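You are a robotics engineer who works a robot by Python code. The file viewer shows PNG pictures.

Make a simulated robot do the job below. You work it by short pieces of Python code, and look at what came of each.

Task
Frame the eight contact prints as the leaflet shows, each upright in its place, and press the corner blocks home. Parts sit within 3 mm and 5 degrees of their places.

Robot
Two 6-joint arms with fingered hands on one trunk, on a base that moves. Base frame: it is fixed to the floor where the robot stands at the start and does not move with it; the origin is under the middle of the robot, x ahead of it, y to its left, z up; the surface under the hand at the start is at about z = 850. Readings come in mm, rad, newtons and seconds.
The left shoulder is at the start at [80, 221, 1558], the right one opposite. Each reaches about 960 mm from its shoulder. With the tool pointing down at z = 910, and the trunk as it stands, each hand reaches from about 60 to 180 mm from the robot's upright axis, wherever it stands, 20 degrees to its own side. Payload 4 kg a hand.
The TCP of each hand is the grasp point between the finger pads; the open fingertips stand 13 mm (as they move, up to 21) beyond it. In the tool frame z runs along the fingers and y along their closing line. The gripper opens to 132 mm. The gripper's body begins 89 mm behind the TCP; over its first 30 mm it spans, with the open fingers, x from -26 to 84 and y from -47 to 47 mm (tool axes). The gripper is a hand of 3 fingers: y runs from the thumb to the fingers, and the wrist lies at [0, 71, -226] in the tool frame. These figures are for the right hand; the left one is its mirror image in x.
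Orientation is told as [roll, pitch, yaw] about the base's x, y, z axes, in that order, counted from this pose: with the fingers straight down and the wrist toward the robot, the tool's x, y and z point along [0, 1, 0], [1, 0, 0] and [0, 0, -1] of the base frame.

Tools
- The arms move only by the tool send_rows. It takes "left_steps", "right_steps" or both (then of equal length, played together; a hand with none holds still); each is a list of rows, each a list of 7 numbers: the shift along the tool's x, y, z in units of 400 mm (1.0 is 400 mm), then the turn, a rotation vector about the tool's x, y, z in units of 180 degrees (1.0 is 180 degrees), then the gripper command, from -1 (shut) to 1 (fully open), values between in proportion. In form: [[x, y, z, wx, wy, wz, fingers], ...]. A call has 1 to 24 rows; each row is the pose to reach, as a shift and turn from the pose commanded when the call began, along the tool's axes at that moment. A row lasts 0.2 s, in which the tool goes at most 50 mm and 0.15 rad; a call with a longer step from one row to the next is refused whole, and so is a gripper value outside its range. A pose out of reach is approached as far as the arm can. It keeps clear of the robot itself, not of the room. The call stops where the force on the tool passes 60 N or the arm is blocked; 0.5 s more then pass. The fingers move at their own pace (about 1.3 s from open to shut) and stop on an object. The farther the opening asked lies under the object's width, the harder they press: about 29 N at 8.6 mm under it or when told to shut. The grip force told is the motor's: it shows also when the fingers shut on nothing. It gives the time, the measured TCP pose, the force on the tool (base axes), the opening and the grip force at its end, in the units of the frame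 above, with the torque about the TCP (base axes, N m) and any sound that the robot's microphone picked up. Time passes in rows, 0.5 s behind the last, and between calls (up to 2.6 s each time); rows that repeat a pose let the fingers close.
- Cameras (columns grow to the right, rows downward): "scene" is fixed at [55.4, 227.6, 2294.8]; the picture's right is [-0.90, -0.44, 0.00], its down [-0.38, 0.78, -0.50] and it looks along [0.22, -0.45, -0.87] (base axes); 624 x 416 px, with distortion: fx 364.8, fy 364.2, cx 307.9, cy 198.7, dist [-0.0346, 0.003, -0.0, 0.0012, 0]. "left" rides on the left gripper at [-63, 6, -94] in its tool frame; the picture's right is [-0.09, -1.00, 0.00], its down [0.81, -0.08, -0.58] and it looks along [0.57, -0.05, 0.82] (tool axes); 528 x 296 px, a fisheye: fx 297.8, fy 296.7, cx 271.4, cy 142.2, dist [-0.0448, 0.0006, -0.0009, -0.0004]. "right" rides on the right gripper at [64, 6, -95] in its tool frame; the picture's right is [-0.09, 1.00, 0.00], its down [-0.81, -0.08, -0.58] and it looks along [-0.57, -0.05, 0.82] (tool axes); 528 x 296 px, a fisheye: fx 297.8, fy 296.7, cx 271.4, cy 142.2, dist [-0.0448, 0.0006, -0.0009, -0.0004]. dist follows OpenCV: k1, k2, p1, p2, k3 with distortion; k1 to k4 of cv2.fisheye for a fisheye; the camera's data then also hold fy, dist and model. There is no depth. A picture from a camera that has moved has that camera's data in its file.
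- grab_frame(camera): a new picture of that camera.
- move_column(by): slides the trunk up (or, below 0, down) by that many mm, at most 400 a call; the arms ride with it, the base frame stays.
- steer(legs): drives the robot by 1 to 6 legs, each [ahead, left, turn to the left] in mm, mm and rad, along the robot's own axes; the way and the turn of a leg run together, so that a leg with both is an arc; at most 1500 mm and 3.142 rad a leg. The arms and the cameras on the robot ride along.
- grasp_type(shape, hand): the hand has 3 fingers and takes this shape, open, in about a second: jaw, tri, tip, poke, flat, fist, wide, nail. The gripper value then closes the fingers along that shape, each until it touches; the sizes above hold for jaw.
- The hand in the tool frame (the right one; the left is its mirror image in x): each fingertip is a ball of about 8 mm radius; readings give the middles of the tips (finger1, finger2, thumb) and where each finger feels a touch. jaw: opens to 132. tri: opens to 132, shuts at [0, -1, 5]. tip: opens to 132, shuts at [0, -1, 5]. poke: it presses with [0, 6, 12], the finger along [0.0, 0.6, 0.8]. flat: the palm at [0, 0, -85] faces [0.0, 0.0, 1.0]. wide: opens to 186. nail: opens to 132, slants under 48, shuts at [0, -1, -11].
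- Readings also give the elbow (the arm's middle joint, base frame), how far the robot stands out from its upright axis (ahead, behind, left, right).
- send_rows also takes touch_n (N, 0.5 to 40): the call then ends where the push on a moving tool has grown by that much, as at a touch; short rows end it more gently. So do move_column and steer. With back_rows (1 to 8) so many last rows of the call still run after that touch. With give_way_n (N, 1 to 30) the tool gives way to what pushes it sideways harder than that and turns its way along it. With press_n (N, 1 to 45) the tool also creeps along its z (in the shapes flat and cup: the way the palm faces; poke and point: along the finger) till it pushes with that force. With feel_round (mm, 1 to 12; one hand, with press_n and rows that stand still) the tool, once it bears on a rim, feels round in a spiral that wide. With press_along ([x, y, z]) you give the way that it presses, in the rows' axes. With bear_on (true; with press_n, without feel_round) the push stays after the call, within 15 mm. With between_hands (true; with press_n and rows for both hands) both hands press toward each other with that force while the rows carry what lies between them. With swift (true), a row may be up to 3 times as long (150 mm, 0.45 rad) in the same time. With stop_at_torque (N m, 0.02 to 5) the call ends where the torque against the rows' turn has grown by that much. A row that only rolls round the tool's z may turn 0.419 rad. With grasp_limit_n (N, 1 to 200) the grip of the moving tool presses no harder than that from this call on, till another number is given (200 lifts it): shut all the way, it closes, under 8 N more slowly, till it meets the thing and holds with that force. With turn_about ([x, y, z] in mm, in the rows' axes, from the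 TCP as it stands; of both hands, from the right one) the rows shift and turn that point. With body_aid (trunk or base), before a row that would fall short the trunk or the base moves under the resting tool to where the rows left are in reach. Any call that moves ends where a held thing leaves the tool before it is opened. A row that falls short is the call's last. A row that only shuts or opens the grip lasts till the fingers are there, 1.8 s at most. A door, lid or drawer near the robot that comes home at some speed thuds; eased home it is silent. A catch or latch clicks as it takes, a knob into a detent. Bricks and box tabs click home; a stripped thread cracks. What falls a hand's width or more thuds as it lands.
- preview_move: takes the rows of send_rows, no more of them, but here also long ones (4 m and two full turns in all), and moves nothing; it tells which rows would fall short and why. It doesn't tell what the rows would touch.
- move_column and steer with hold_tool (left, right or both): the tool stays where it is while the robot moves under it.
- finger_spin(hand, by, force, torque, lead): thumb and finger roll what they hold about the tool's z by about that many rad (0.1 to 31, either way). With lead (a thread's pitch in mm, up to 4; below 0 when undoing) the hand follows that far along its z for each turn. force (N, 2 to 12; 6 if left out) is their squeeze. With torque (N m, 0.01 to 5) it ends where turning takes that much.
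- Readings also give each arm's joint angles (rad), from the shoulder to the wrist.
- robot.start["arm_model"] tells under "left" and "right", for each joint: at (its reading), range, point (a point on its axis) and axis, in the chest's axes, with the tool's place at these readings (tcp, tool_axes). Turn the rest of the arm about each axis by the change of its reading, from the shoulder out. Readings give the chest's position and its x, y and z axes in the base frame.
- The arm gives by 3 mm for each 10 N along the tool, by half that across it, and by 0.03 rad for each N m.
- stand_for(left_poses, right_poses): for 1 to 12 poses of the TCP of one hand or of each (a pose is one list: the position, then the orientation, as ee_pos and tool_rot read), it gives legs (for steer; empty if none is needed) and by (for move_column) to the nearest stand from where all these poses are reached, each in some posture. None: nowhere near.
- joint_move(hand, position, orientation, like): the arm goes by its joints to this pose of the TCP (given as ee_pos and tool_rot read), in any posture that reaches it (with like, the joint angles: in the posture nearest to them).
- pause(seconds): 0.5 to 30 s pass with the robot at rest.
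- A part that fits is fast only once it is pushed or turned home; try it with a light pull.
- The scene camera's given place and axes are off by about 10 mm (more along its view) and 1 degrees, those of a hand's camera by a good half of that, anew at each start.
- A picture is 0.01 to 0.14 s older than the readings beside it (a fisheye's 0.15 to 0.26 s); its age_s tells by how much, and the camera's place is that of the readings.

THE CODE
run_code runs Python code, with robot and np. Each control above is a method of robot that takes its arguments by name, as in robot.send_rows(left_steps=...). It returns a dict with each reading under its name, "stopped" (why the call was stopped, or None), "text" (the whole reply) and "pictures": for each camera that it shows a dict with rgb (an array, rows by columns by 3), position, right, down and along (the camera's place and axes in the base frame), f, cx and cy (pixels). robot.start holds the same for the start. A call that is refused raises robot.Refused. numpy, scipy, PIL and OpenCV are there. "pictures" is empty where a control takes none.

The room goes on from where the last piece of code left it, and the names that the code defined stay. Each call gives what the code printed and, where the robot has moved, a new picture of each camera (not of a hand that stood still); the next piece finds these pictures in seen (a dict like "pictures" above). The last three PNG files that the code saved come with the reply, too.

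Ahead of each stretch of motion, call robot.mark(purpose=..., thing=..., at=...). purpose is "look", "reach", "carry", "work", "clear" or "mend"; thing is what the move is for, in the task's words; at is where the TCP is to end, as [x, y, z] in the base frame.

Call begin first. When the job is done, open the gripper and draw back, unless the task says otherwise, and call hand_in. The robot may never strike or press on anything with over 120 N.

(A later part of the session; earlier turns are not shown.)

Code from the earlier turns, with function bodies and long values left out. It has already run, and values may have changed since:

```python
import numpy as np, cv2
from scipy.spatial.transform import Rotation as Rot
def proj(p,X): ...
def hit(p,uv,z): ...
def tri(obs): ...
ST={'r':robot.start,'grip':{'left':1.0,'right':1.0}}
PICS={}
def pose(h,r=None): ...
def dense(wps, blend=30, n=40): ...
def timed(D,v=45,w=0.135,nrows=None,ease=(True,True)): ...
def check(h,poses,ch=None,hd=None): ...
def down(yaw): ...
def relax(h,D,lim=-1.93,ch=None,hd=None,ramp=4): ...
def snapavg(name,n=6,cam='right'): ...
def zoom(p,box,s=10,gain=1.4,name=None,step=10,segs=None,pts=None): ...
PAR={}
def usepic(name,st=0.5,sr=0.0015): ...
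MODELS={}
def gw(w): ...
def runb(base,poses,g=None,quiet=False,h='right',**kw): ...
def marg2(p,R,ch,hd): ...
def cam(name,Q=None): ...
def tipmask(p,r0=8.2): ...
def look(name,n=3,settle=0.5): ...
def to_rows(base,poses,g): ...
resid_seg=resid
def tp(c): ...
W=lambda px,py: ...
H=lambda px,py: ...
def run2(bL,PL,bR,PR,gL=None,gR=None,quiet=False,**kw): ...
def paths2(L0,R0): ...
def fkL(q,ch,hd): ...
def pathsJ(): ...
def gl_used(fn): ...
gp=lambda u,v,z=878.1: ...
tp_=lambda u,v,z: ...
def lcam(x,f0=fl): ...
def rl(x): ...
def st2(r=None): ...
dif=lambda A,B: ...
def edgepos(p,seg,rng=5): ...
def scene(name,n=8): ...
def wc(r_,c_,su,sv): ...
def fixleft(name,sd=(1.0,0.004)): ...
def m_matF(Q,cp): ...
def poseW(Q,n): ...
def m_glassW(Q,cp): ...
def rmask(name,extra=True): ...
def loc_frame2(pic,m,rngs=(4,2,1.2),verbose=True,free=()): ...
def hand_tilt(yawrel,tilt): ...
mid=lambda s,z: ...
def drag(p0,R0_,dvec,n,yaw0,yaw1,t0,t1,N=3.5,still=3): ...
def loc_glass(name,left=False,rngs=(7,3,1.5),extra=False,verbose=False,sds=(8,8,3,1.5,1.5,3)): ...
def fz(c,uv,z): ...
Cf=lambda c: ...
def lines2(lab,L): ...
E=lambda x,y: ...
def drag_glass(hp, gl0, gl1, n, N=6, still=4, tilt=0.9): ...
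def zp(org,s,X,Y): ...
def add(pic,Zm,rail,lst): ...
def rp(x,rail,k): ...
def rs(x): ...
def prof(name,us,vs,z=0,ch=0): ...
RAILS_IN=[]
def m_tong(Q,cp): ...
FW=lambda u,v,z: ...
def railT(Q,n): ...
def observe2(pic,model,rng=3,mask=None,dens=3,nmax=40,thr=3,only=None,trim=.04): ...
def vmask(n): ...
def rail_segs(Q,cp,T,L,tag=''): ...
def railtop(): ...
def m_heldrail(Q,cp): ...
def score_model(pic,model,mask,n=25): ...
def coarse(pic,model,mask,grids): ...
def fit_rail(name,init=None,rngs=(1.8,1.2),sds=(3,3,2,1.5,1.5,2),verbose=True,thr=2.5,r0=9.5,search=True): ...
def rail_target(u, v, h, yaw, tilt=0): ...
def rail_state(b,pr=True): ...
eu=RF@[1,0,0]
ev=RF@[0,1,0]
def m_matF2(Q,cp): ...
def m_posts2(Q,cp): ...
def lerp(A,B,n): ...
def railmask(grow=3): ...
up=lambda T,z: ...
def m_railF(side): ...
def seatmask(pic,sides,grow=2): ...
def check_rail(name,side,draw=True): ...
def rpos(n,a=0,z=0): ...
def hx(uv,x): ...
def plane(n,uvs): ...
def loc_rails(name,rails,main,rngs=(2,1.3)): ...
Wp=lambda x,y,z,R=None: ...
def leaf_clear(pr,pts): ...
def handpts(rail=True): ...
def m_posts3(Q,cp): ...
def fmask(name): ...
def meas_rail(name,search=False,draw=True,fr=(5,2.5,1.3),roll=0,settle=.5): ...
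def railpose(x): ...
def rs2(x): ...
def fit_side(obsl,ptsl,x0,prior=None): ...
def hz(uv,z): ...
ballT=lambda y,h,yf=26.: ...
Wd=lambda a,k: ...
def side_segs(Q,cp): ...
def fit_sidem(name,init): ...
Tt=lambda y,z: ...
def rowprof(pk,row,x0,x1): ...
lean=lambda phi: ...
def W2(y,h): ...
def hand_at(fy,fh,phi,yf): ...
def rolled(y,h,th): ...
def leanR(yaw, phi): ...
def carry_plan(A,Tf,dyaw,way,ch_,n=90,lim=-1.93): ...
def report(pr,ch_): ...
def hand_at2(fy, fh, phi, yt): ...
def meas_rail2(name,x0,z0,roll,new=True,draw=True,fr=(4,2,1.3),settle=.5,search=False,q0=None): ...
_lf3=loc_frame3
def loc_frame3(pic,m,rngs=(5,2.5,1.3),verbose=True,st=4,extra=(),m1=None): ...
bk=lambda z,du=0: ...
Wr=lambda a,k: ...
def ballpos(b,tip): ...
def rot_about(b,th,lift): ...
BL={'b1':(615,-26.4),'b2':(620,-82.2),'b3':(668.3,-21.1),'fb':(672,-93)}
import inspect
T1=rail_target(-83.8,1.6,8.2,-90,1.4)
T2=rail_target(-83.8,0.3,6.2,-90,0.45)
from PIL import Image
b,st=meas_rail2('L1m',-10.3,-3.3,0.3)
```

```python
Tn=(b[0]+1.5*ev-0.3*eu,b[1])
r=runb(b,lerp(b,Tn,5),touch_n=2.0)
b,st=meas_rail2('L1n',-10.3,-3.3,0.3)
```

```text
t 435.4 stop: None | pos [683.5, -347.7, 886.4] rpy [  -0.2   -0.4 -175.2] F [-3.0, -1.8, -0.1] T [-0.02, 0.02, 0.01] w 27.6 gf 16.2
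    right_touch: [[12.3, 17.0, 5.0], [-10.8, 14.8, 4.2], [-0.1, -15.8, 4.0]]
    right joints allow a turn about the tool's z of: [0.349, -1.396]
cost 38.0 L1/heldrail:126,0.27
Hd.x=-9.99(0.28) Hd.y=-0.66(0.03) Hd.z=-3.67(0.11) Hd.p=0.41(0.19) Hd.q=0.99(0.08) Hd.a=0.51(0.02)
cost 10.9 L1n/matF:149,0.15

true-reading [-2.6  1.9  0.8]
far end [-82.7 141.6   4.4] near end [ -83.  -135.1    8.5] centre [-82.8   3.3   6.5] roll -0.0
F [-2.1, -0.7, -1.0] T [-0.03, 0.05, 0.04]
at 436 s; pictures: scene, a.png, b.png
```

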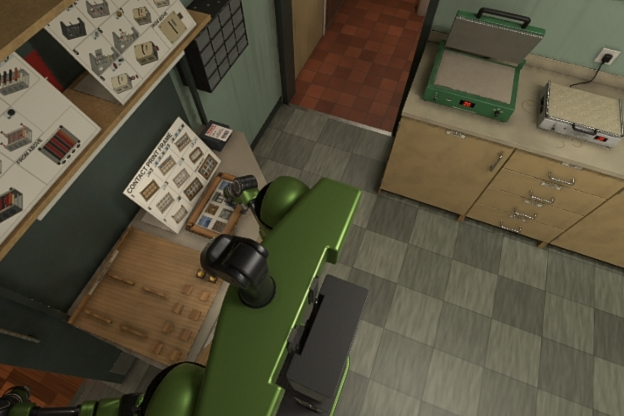

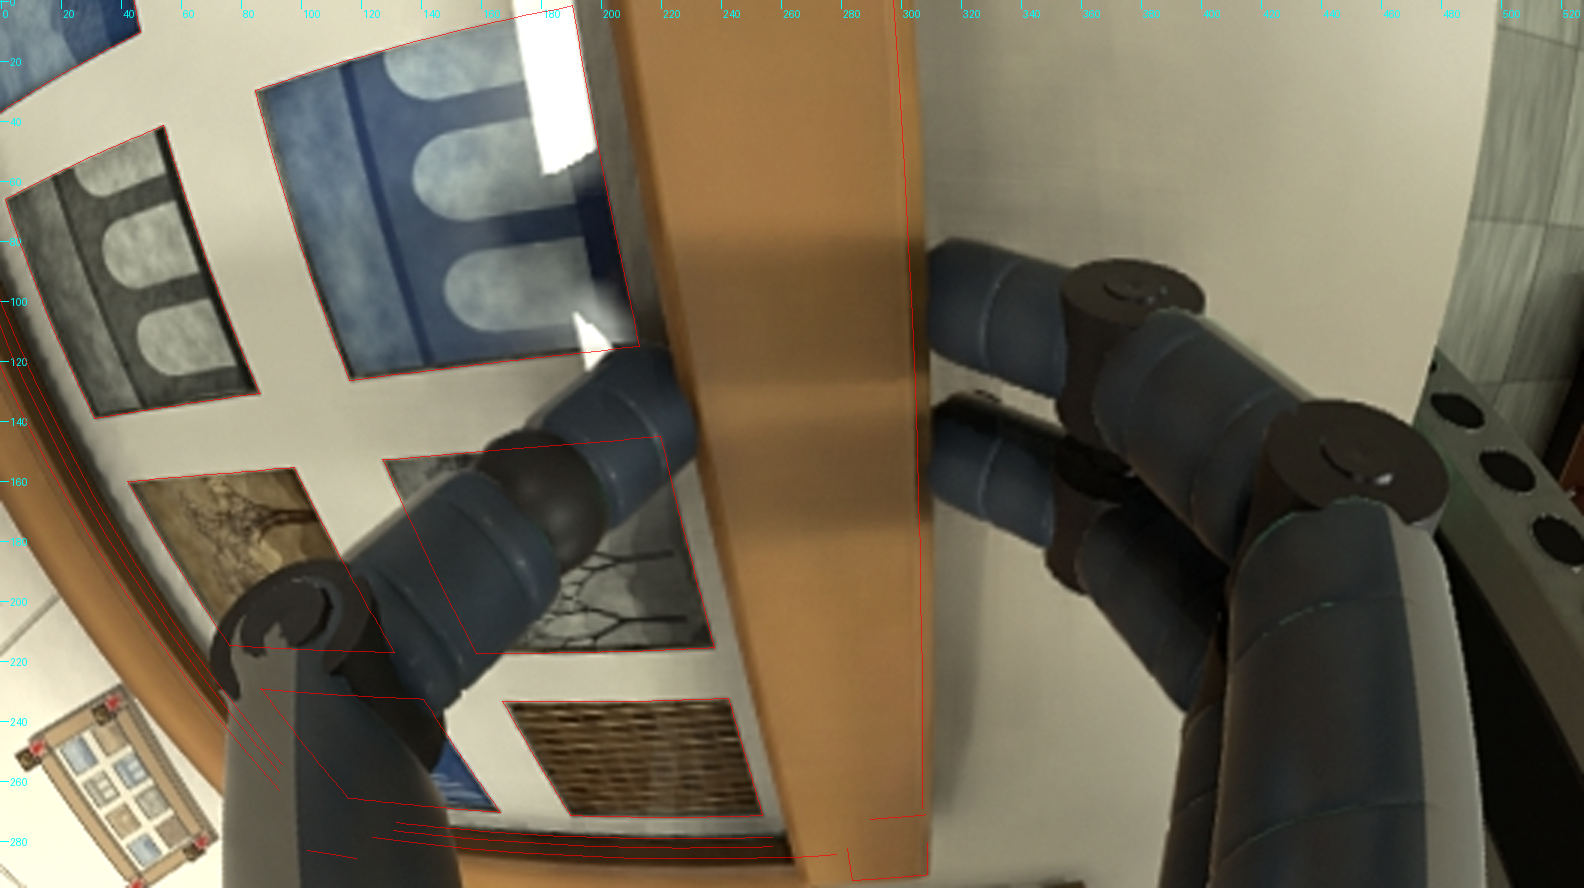

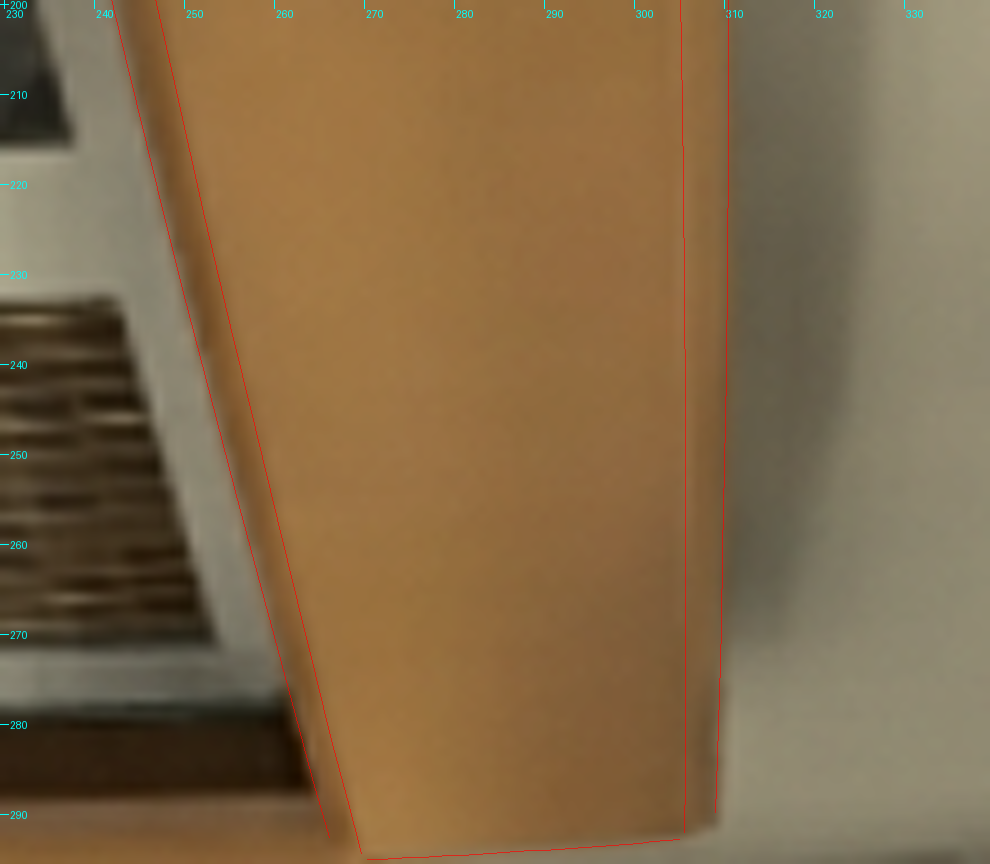

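```python
T2=rail_target(-83.3,2.7,5.8,-90,0.25); print(T2[0]-b[0], Rot.from_matrix(T2[1]@b[1].T).as_rotvec()*57.3)
r=runb(b,lerp(b,T2,4),touch_n=4.0)
b,st=meas_rail2('L1o',-10.3,-3.3,0.3)
```

```text
[-0.41 -0.76 -0.76] [0.61 0.01 0.06]
t 438.3 stop: None | pos [683.0, -347.0, 885.9] rpy [  -0.7   -0.7 -175. ] F [-1.3, 0.2, -1.8] T [0.0, 0.02, -0.01] w 27.6 gf 16.2
    right_touch: [[12.2, 16.7, 5.3], [-11.1, 15.4, 4.3], [-0.1, -16.1, 4.0]]
    right joints allow a turn about the tool's z of: [0.349, -1.396]
cost 27.8 L1/heldrail:127,0.23
Hd.x=-10.06(0.27) Hd.y=-0.76(0.03) Hd.z=-3.68(0.10) Hd.p=0.31(0.19) Hd.q=1.31(0.08) Hd.a=0.54(0.02)
cost 11.2 L1o/matF:146,0.15

true-reading [-2.1  0.8  0.4]
far end [-82.7 141.    4.2] near end [ -83.1 -135.7    7.6] centre [-82.9   2.7   5.9] roll -0.4
F [0.2, 0.6, -0.9] T [0.0, 0.03, 0.01]
at 439 s; pictures: scene, a.png, b.png
```

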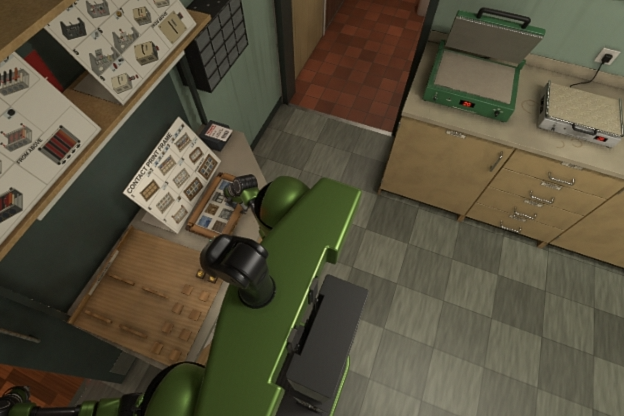

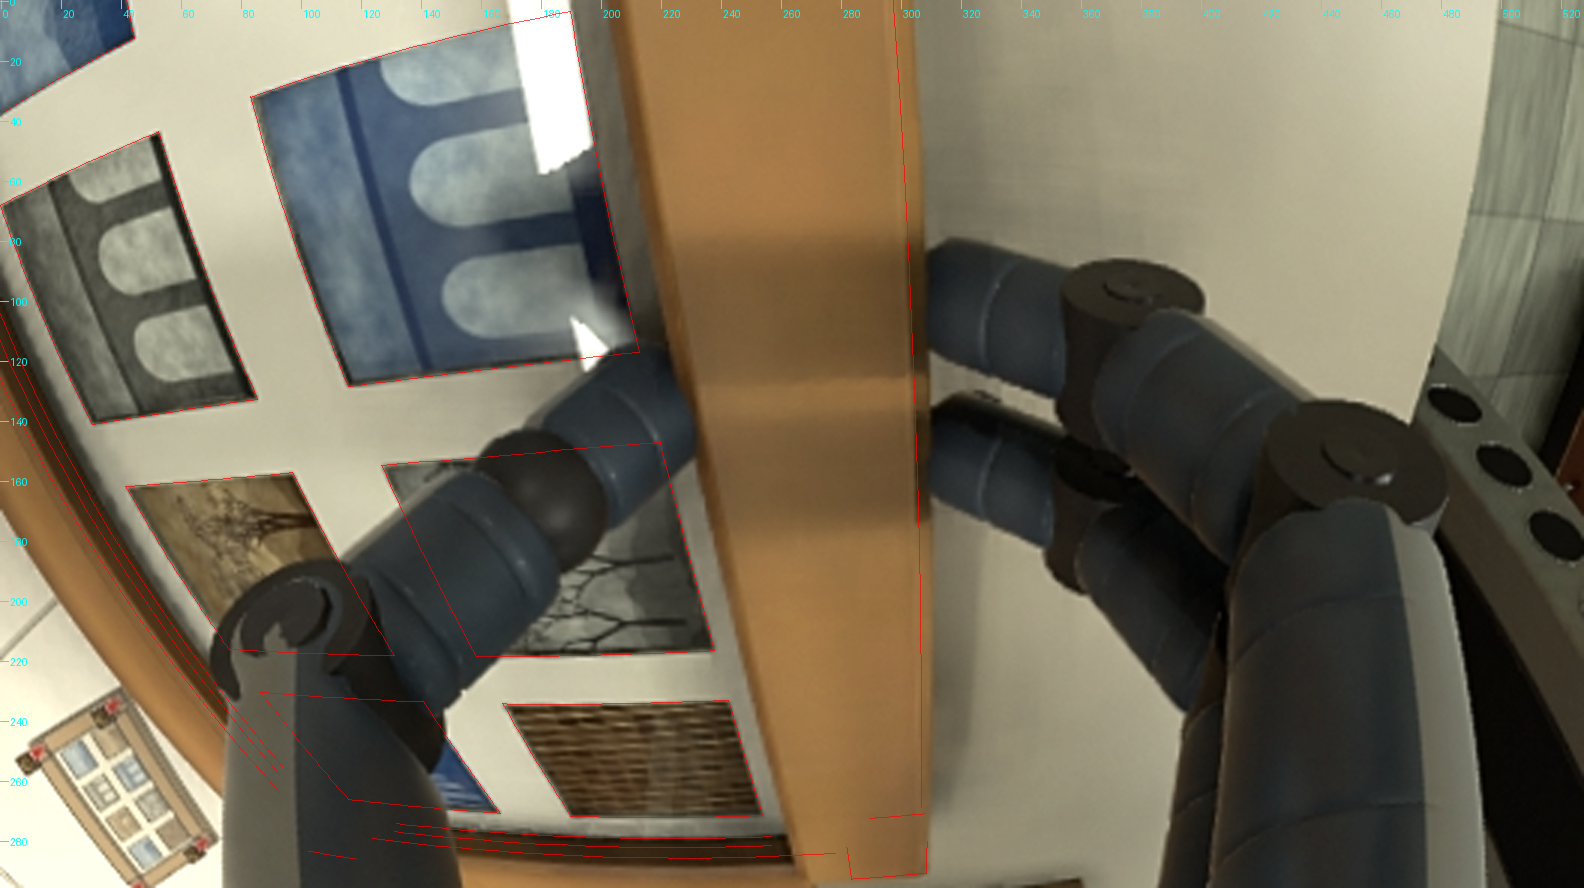

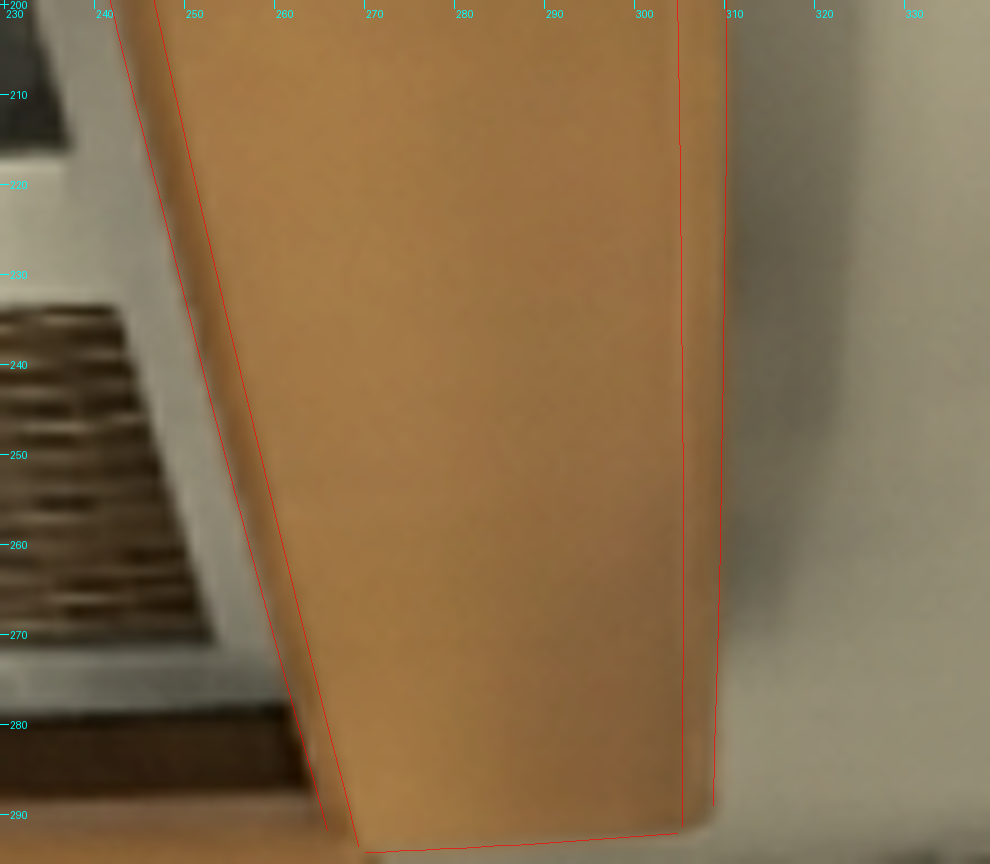

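```python
T2=rail_target(-83.0,2.5,5.2,-90,0.15); print(T2[0]-b[0], Rot.from_matrix(T2[1]@b[1].T).as_rotvec()*57.3)
r=runb(b,lerp(b,T2,3),touch_n=3.0)
b,st=meas_rail2('L1p',-10.3,-3.3,0.3,draw=False)
```

```text
[-0.18 -0.35 -0.82] [ 0.59 -0.34  0.08]
t 439.7 stop: None | pos [682.7, -346.9, 885.6] rpy [  -0.9   -0.2 -175.1] F [-0.2, 0.6, -2.2] T [-0.01, -0.04, -0.02] w 27.6 gf 15.4
    right_touch: [[12.3, 14.6, 5.4], [-10.8, 14.9, 3.9], [0.3, -16.3, 3.9]]
    right joints allow a turn about the tool's z of: [0.524, -1.396]
cost 25.4 L1/heldrail:117,0.23
Hd.x=-10.17(0.28) Hd.y=-0.83(0.03) Hd.z=-3.72(0.11) Hd.p=0.33(0.19) Hd.q=0.82(0.09) Hd.a=0.55(0.02)
cost 12.4 L1p/matF:147,0.15

true-reading [-2.   0.8  0.5]
far end [-82.7 141.8   5.4] near end [ -83.1 -134.9    5.9] centre [-82.9   3.4   5.6] roll 0.0
F [-0.3, -0.5, -0.6] T [-0.01, 0.01, 0.02]
at 440 s; pictures: scene
```

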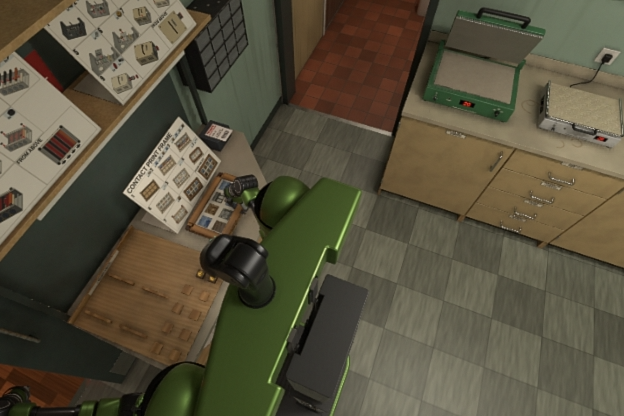

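```python
pr=[b,b,up(b,4),up(b,16),up(b,32),up(b,45)]
print(check('right',pr))
robot.mark(purpose="clear",thing="near long rail",at=[float(x) for x in pr[-1][0].round(0)])
r=runb(b,pr,g=[gw(36),gw(37),gw(39),gw(41),gw(41),gw(41)])
RAILS_IN.append('near'); look('L1q'); b=check_rail('L1q','near')
```

```text
(array([0.6 , 0.6 , 0.6 , 0.58, 0.56, 0.54]), np.float64(0.041314308245521625))
t 442.7 stop: None | pos [682.9, -348.1, 931.3] rpy [  -1.1   -0.2 -175.2] F [-0.2, -0.6, -0.5] T [0.0, -0.02, 0.02] w 41.2 gf 0.1
    right joints allow a turn about the tool's z of: [0.349, -1.222]
cost 19.5 L1q/matF:161,0.15 L1q/post:17,0.13

true-reading [-1.9  1.7  1.2]
cost 24.7 L1q/Pnear:145,0.19
Pnear.u=-83.63(0.10) Pnear.v=1.72(0.60) Pnear.z=-0.47(0.21) Pnear.p=-0.15(0.35) Pnear.q=0.27(0.22) Pnear.a=-90.01(0.03)
at 443 s; pictures: scene, right, a.png
```

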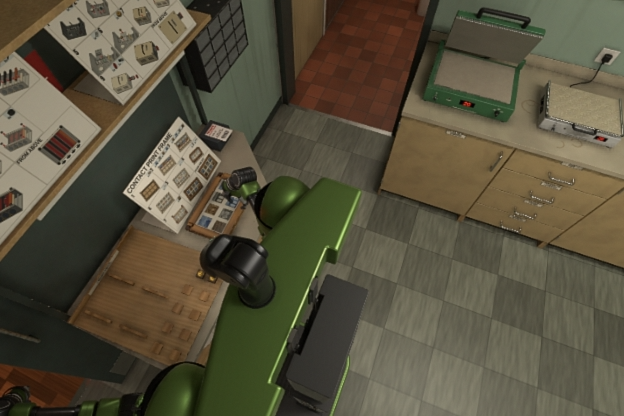

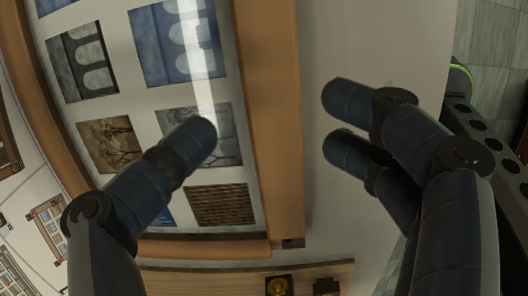

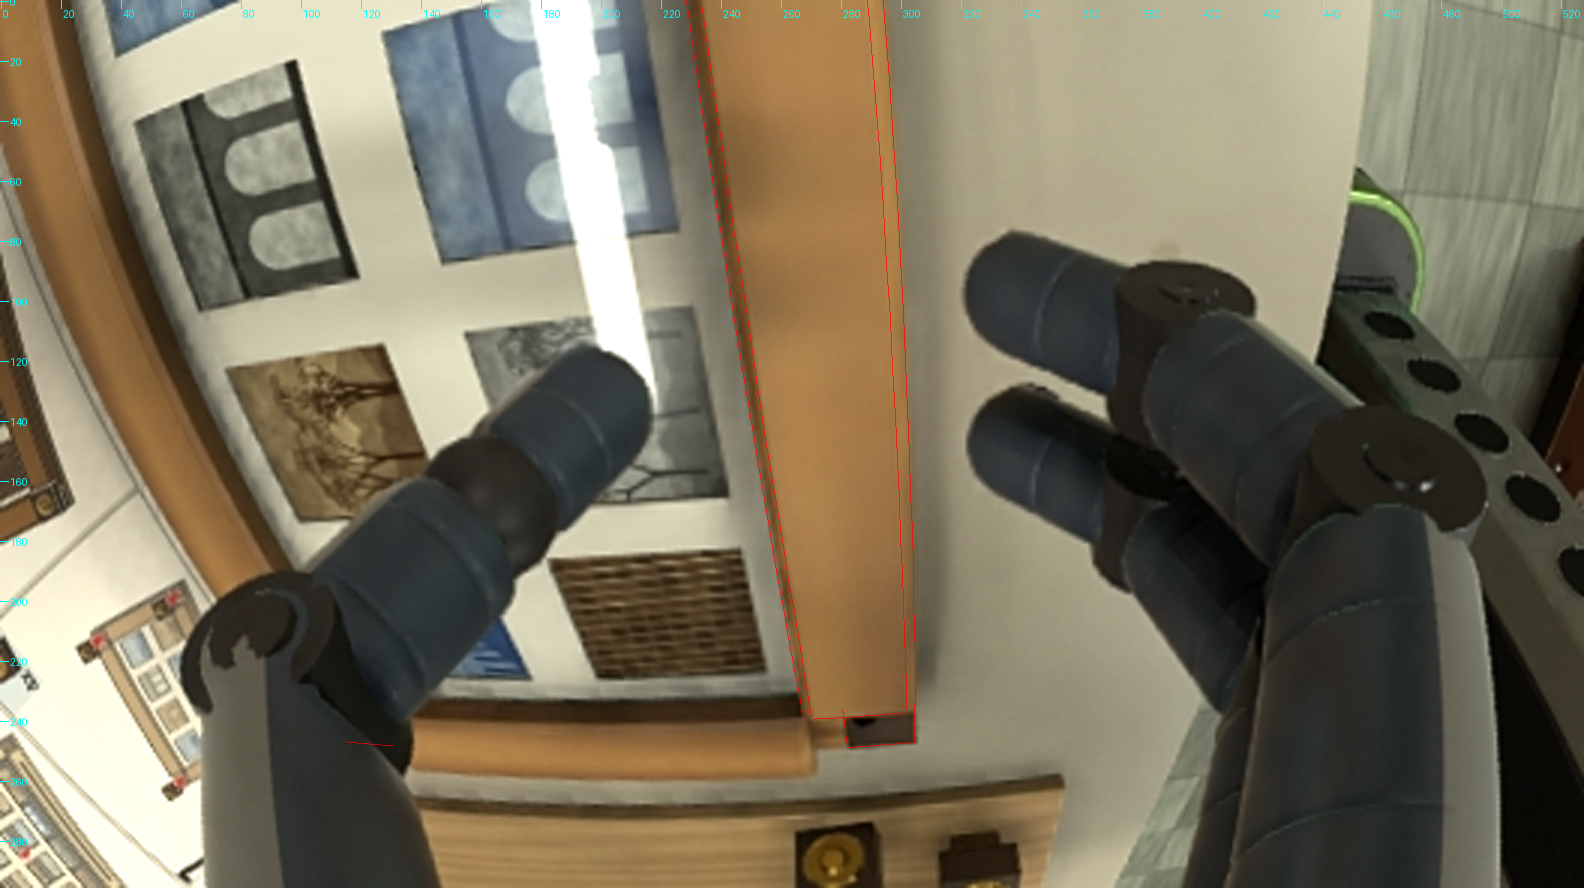

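```python
keys=[k for k in PICS.keys() if not k.endswith('_tool')]
res={}
for bn,(x,y) in BL.items():
    L=[]
    for k in keys:
        if 'scene' in k: continue
        try: c=cam(k)
        except Exception as e: c=PICS[k]
        X=np.array([x,y,880.]); d=X-c['position']
        if d@c['along']<20: continue
        uv=proj(c,X)
        if 15<uv[0]<513 and 12<uv[1]<284: L.append((round(float(np.linalg.norm(d))),k,uv.round().astype(int).tolist(),round(float(np.degrees(np.arcsin(-d[2]/np.linalg.norm(d)))))))
    L.sort(); res[bn]=L; print(bn,L[:14])
# leaflet views
L=[]
for k in keys:
    if 'scene' in k: continue
    c=PICS[k]; X=np.array([930,-400,950.]); d=X-c['position']
    if d@c['along']<20: continue
    uv=proj(c,X)
    if 40<uv[0]<490 and 40<uv[1]<260: L.append((round(float(np.linalg.norm(d))),k,uv.round().astype(int).tolist()))
L.sort(); print(L[:20])
```

```text
b1 [(134, 'B1c_right', [99, 150], 42), (134, 'B1d_right', [99, 150], 42), (146, 'B1g_right', [117, 124], 47), (207, 'T2g_right', [29, 129], 35), (258, 'Jd_left', [269, 224], 38), (259, 'Ja_left', [267, 225], 37), (259, 'Jb_left', [266, 225], 37), (260, 'Jc_left', [267, 225], 37), (290, 'B1l_right', [34, 237], 20), (290, 'B1r_right', [34, 238], 20), (290, 'B1t0_right', [34, 238], 20), (295, 'B1h_right', [39, 226], 23), (300, 'Ga_left', [395, 235], 27), (331, 'Gf_left', [19, 211], 28)]
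b2 [(173, 'B1c_right', [27, 157], 31), (173, 'B1d_right', [27, 157], 31), (182, 'B1g_right', [44, 133], 36), (249, 'B1l_right', [73, 243], 24), (249, 'B1r_right', [74, 245], 23), (249, 'B1t0_right', [74, 244], 24), (254, 'B1h_right', [79, 229], 27), (255, 'drive1_right', [34, 109], 38), (271, 'Jd_left', [331, 219], 35), (272, 'Ja_left', [328, 220], 35), (272, 'Jb_left', [328, 220], 35), (272, 'Jc_left', [328, 220], 35), (297, 'Gf_left', [58, 216], 32), (334, 'Ga_left', [436, 226], 24)]
b3 [(165, 'B1c_right', [143, 229], 33), (165, 'B1d_right', [143, 229], 33), (175, 'B1g_right', [152, 203], 38), (178, 'W2_right', [244, 18], 78), (210, 'drive1_right', [53, 22], 48), (213, 'T2c_right', [48, 219], 25), (218, 'Jd_left', [272, 179], 46), (219, 'Ja_left', [271, 181], 46), (219, 'Jb_left', [270, 180], 46), (220, 'Jc_left', [270, 180], 46), (228, 'T2g_right', [63, 191], 31), (248, 'Je_left', [252, 278], 37), (265, 'Ga_left', [416, 197], 31), (381, 'L1u_right', [331, 243], 34)]
fb [(207, 'B1c_right', [53, 220], 26), (208, 'B1d_right', [53, 220], 26), (210, 'B1l_right', [51, 197], 28), (210, 'B1r_right', [51, 199], 28), (210, 'B1t0_right', [51, 199], 28), (215, 'B1g_right', [63, 197], 30), (217, 'B1h_right', [58, 182], 32), (223, 'drive1_right', [83, 116], 44), (241, 'Jd_left', [361, 176], 41), (242, 'Ja_left', [359, 178], 40), (242, 'Jb_left', [358, 178], 40), (243, 'Jc_left', [359, 178], 40), (258, 'Gf_left', [49, 175], 38), (288, 'W1_right', [500, 43], 46)]
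[(248, 'lookA_right', [237, 114])]
at 443 s; pictures: none, as the robot has not moved
```

```python
zoom(PICS['B1g_right'],(0,90,200,250),s=7,name='a.png',gain=1.8)
zoom(PICS['Jd_left'],(230,140,400,260),s=8,name='b.png',gain=1.8)
zoom(PICS['L1r_right'],(0,0,528,296),s=3,name='c.png',gain=1.6);0
```

```text
at 443 s; pictures: a.png, b.png, c.png
```

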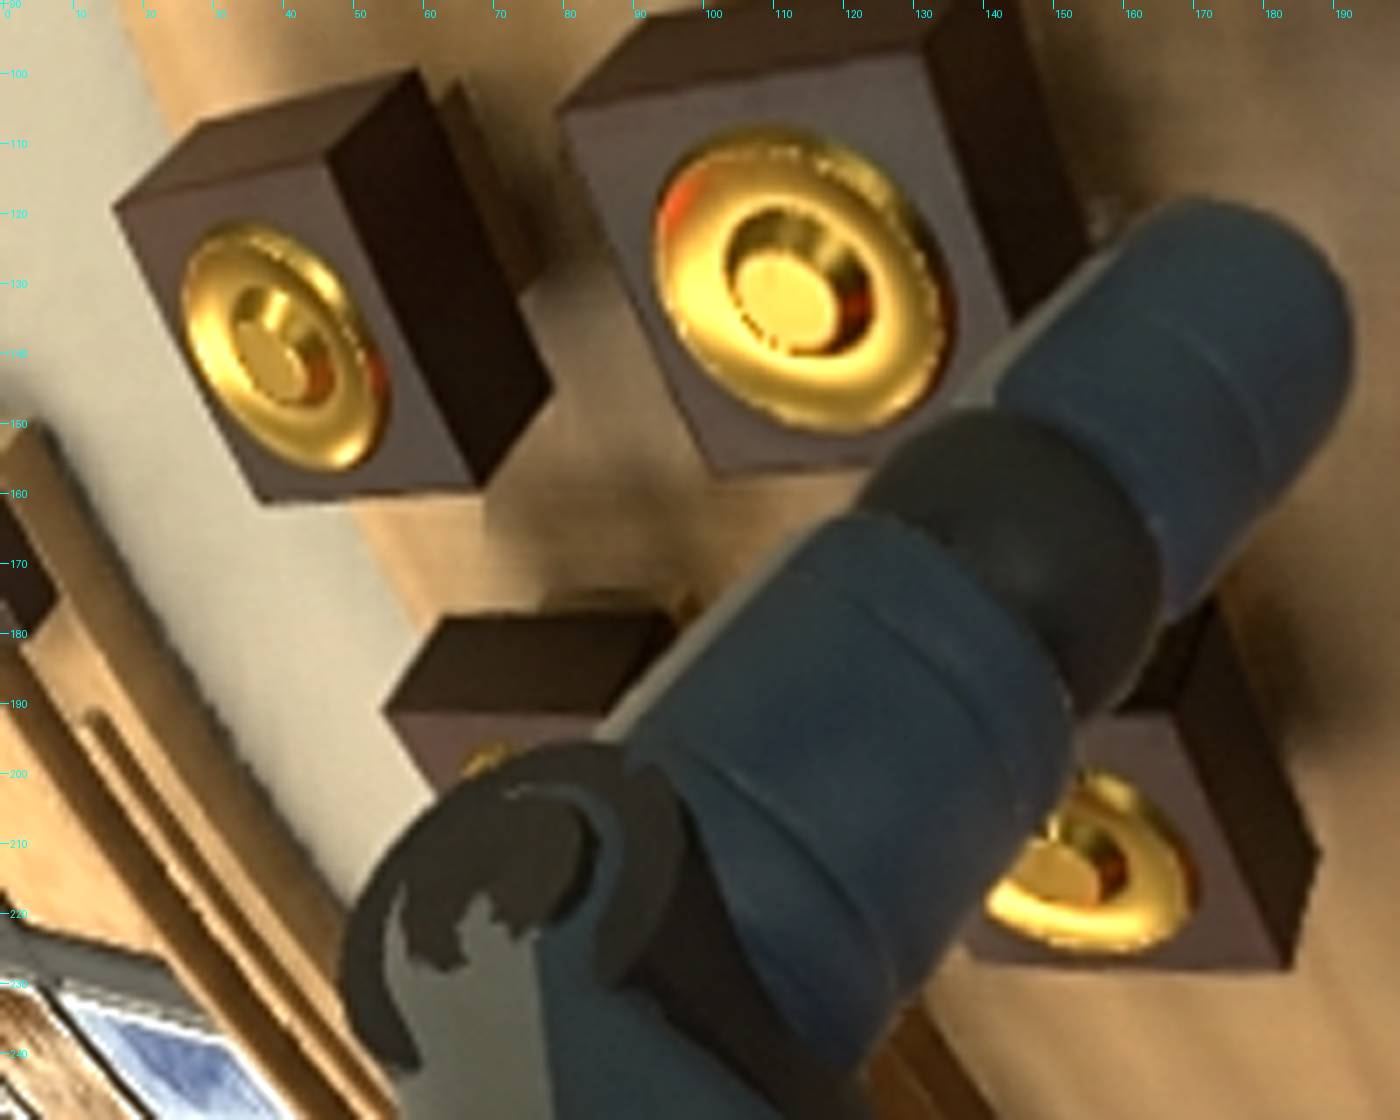

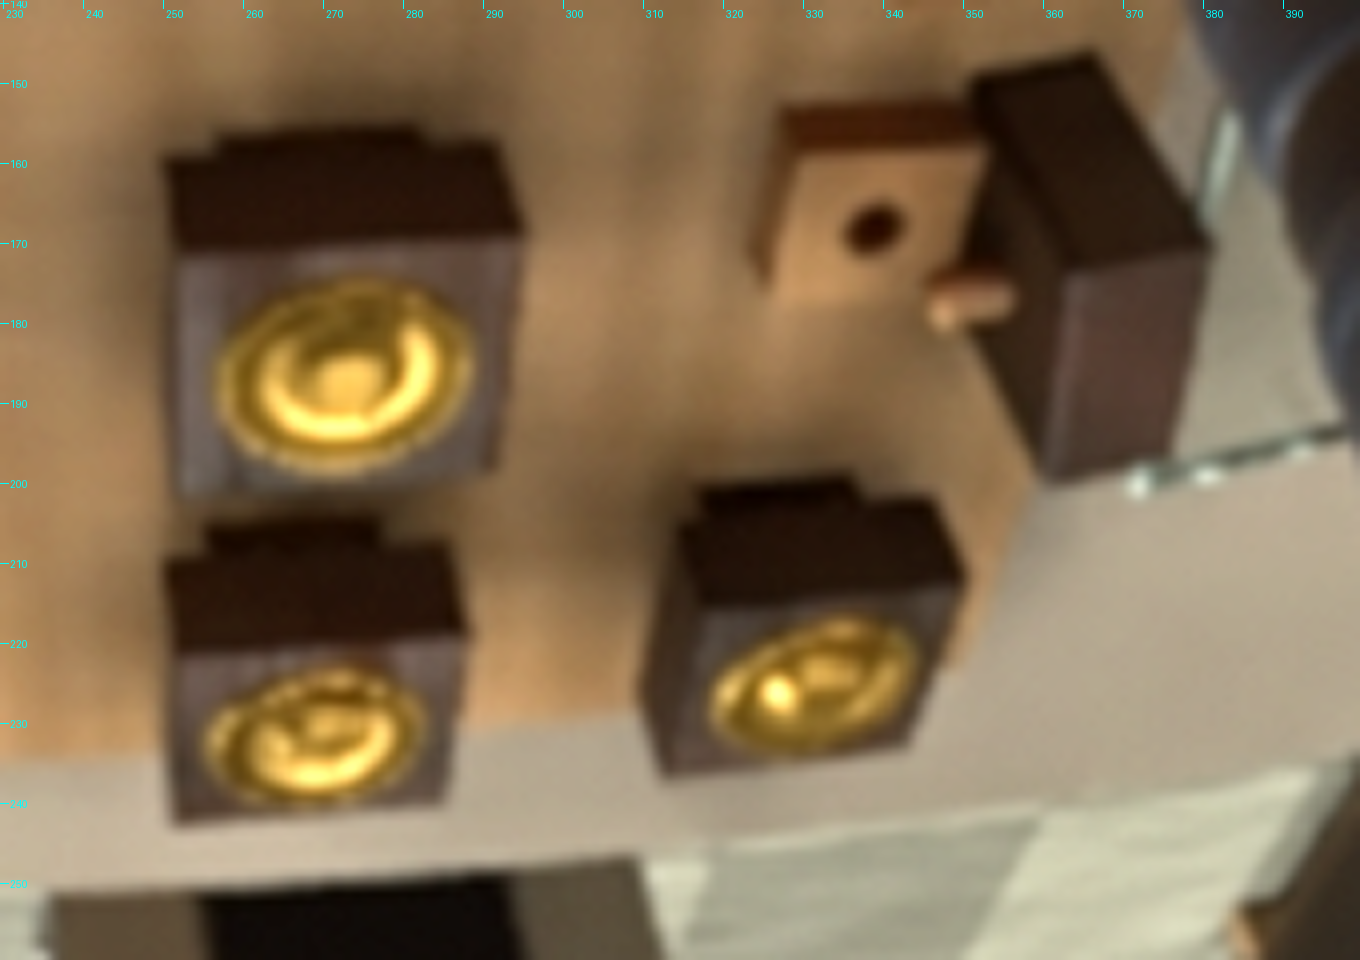

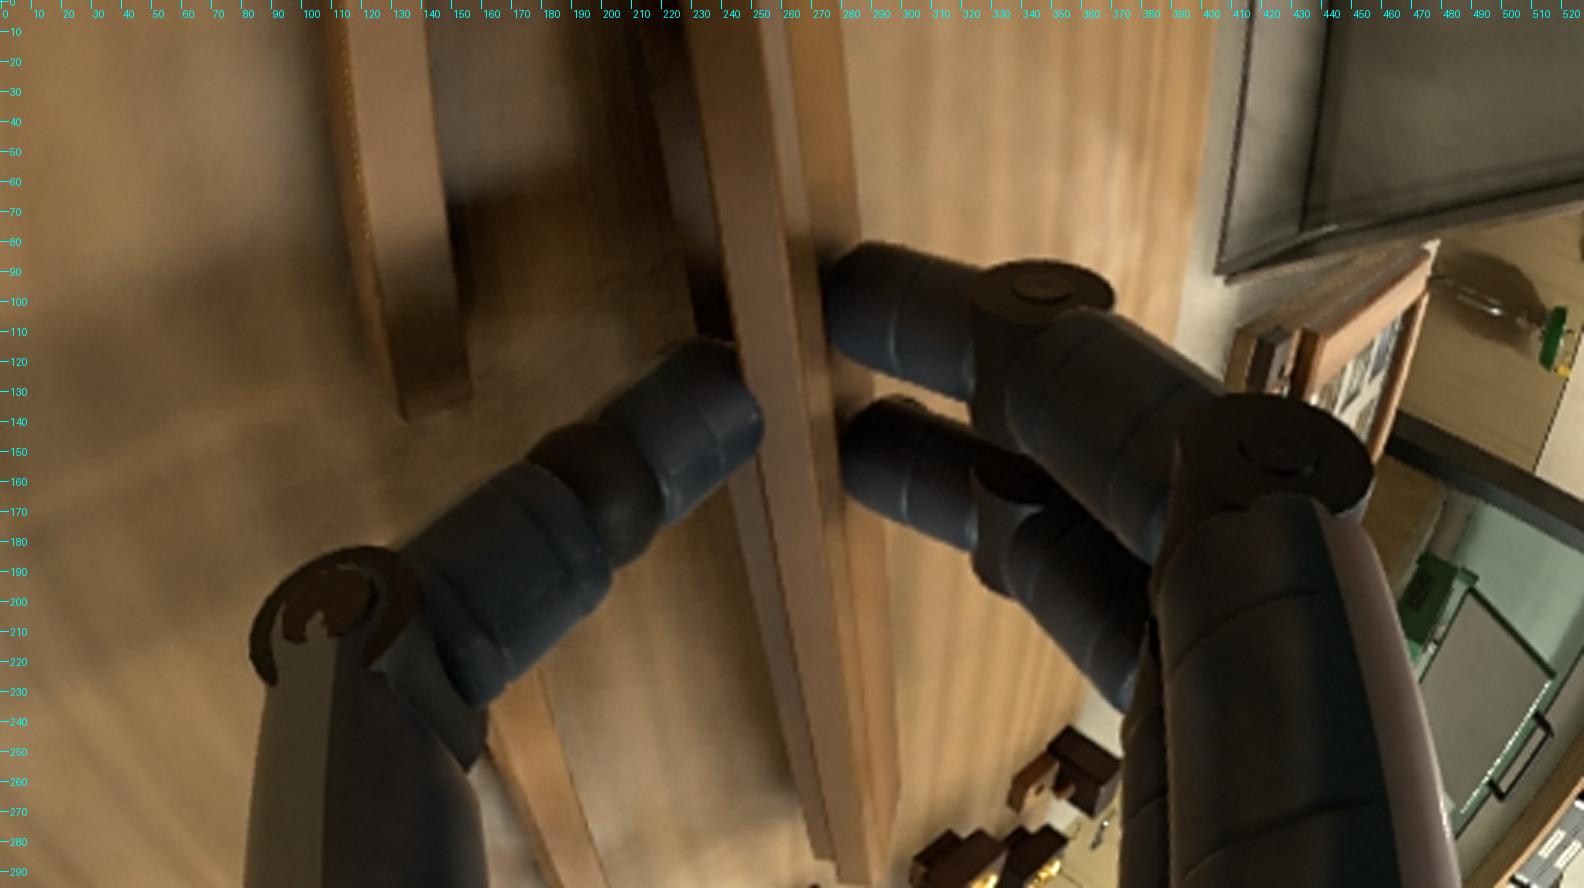

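```python
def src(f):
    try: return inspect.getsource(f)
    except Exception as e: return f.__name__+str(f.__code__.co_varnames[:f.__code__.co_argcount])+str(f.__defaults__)
print(list(MODELS.keys()))
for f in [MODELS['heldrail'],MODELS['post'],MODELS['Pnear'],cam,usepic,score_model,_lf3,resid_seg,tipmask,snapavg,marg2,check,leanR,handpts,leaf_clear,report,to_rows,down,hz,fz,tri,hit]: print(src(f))
print({k:round(v,2) for k,v in PAR.items() if k.startswith(('P.','F.','RL.','PO','post'))})
```

```text
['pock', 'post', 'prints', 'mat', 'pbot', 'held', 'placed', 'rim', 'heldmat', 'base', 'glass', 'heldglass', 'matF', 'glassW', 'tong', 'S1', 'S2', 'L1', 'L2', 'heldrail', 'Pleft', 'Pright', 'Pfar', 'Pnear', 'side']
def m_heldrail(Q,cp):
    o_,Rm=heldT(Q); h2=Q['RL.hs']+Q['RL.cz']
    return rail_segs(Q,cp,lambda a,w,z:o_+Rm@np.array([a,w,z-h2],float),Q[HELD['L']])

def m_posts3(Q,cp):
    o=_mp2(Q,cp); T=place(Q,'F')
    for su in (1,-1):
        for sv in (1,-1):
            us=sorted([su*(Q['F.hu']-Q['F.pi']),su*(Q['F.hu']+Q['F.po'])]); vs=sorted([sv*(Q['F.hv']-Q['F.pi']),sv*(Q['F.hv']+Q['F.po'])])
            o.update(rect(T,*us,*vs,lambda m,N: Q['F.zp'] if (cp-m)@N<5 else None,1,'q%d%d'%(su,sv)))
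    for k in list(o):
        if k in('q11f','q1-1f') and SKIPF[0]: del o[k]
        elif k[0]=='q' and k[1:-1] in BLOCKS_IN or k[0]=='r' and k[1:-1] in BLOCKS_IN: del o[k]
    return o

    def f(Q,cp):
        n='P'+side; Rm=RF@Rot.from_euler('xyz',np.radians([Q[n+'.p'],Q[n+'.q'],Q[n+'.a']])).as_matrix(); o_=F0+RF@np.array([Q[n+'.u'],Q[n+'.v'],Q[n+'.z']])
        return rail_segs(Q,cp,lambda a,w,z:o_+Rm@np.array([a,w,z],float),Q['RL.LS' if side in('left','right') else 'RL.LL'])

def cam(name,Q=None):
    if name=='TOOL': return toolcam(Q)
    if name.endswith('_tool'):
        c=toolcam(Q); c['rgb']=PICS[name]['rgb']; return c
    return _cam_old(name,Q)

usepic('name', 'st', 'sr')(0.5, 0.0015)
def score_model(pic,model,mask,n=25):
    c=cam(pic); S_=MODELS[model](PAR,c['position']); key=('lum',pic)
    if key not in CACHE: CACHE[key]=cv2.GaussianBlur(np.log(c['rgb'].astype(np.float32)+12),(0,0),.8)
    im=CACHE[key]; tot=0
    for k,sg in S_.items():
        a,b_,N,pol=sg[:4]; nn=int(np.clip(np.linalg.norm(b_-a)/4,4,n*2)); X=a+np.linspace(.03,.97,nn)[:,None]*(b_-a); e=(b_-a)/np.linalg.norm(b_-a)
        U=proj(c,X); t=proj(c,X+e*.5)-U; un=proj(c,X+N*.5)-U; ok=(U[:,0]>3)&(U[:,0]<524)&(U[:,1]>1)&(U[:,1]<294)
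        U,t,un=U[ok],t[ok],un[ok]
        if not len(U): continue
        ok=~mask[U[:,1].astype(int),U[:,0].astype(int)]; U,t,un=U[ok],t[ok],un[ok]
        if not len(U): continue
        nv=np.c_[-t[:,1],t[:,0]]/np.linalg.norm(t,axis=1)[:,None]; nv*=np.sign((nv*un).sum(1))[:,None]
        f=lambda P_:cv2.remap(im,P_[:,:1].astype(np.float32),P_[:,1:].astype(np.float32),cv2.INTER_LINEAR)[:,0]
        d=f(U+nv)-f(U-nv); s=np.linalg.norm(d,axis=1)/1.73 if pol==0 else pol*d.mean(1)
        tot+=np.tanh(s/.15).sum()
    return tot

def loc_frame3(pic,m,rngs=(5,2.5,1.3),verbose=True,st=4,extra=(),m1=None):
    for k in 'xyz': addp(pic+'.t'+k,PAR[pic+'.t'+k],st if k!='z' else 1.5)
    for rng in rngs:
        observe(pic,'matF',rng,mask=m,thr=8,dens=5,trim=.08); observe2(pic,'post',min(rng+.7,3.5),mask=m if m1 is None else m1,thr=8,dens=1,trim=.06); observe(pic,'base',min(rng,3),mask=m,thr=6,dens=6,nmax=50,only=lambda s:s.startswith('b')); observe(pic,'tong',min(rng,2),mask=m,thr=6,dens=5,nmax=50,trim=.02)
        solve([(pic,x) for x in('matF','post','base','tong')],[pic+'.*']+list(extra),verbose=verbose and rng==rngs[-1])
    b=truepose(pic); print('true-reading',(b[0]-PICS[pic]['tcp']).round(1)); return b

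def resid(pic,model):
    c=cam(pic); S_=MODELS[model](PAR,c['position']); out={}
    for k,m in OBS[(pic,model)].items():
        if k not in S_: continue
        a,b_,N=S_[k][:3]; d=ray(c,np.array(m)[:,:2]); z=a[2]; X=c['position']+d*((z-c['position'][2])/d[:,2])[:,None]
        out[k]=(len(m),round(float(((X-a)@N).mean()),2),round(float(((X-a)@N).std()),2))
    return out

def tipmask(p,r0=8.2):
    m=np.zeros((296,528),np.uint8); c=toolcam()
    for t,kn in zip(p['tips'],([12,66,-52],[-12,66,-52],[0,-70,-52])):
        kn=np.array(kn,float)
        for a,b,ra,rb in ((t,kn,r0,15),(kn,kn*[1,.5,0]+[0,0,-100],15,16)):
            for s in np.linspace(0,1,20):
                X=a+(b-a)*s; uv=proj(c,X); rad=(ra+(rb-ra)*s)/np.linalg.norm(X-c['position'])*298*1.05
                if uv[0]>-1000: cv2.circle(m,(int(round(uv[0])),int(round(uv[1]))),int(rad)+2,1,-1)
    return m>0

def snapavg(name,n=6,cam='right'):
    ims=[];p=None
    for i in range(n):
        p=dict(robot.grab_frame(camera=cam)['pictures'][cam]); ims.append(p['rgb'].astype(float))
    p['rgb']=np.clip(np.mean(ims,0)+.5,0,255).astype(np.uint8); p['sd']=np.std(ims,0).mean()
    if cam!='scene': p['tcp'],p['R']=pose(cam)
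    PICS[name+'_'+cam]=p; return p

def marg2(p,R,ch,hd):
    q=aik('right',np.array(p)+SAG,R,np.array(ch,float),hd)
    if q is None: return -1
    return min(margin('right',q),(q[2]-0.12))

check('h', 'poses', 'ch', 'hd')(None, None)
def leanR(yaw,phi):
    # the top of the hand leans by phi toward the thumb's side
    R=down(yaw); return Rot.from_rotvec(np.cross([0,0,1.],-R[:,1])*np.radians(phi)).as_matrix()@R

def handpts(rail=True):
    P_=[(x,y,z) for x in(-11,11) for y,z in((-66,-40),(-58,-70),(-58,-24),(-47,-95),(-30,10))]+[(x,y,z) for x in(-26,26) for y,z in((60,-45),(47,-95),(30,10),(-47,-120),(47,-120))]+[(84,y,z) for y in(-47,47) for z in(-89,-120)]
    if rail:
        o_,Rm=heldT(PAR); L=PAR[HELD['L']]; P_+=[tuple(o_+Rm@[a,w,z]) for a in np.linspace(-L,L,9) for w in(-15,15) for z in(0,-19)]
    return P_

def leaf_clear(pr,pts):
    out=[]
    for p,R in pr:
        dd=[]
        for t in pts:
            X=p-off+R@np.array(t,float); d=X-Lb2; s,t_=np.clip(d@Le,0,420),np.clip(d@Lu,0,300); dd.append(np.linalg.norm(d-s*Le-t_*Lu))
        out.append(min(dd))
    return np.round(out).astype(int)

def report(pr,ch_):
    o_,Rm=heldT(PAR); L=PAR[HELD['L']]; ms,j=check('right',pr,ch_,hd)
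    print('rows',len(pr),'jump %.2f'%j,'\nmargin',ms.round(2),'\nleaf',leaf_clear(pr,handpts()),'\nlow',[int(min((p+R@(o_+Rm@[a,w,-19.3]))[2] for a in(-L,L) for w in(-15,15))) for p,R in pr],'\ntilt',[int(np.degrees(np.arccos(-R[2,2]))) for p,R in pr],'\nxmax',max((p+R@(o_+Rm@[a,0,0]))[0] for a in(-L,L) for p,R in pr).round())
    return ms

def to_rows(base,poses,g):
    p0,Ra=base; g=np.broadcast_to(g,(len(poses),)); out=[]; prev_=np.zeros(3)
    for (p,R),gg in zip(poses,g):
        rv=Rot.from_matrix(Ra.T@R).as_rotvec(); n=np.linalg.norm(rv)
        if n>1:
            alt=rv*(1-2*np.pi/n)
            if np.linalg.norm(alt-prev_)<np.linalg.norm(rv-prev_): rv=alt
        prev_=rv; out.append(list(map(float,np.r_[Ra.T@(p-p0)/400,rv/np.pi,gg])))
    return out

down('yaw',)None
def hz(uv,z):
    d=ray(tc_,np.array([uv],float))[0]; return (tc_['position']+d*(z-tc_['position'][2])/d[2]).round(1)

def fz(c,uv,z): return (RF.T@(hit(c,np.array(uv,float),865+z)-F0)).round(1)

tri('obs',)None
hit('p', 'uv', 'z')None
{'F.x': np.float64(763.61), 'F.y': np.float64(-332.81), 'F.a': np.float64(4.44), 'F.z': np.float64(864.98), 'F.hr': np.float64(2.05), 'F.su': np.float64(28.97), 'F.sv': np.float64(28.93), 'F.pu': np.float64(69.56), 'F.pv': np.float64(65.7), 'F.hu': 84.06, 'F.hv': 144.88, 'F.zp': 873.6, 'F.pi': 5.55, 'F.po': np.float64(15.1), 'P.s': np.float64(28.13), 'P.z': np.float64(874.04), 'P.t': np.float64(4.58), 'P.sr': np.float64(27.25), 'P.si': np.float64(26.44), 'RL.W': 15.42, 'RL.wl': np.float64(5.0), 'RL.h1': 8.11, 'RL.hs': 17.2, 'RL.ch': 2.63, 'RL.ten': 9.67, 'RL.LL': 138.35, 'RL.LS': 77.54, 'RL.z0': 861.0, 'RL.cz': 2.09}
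at 443 s; pictures: none, as the robot has not moved
```

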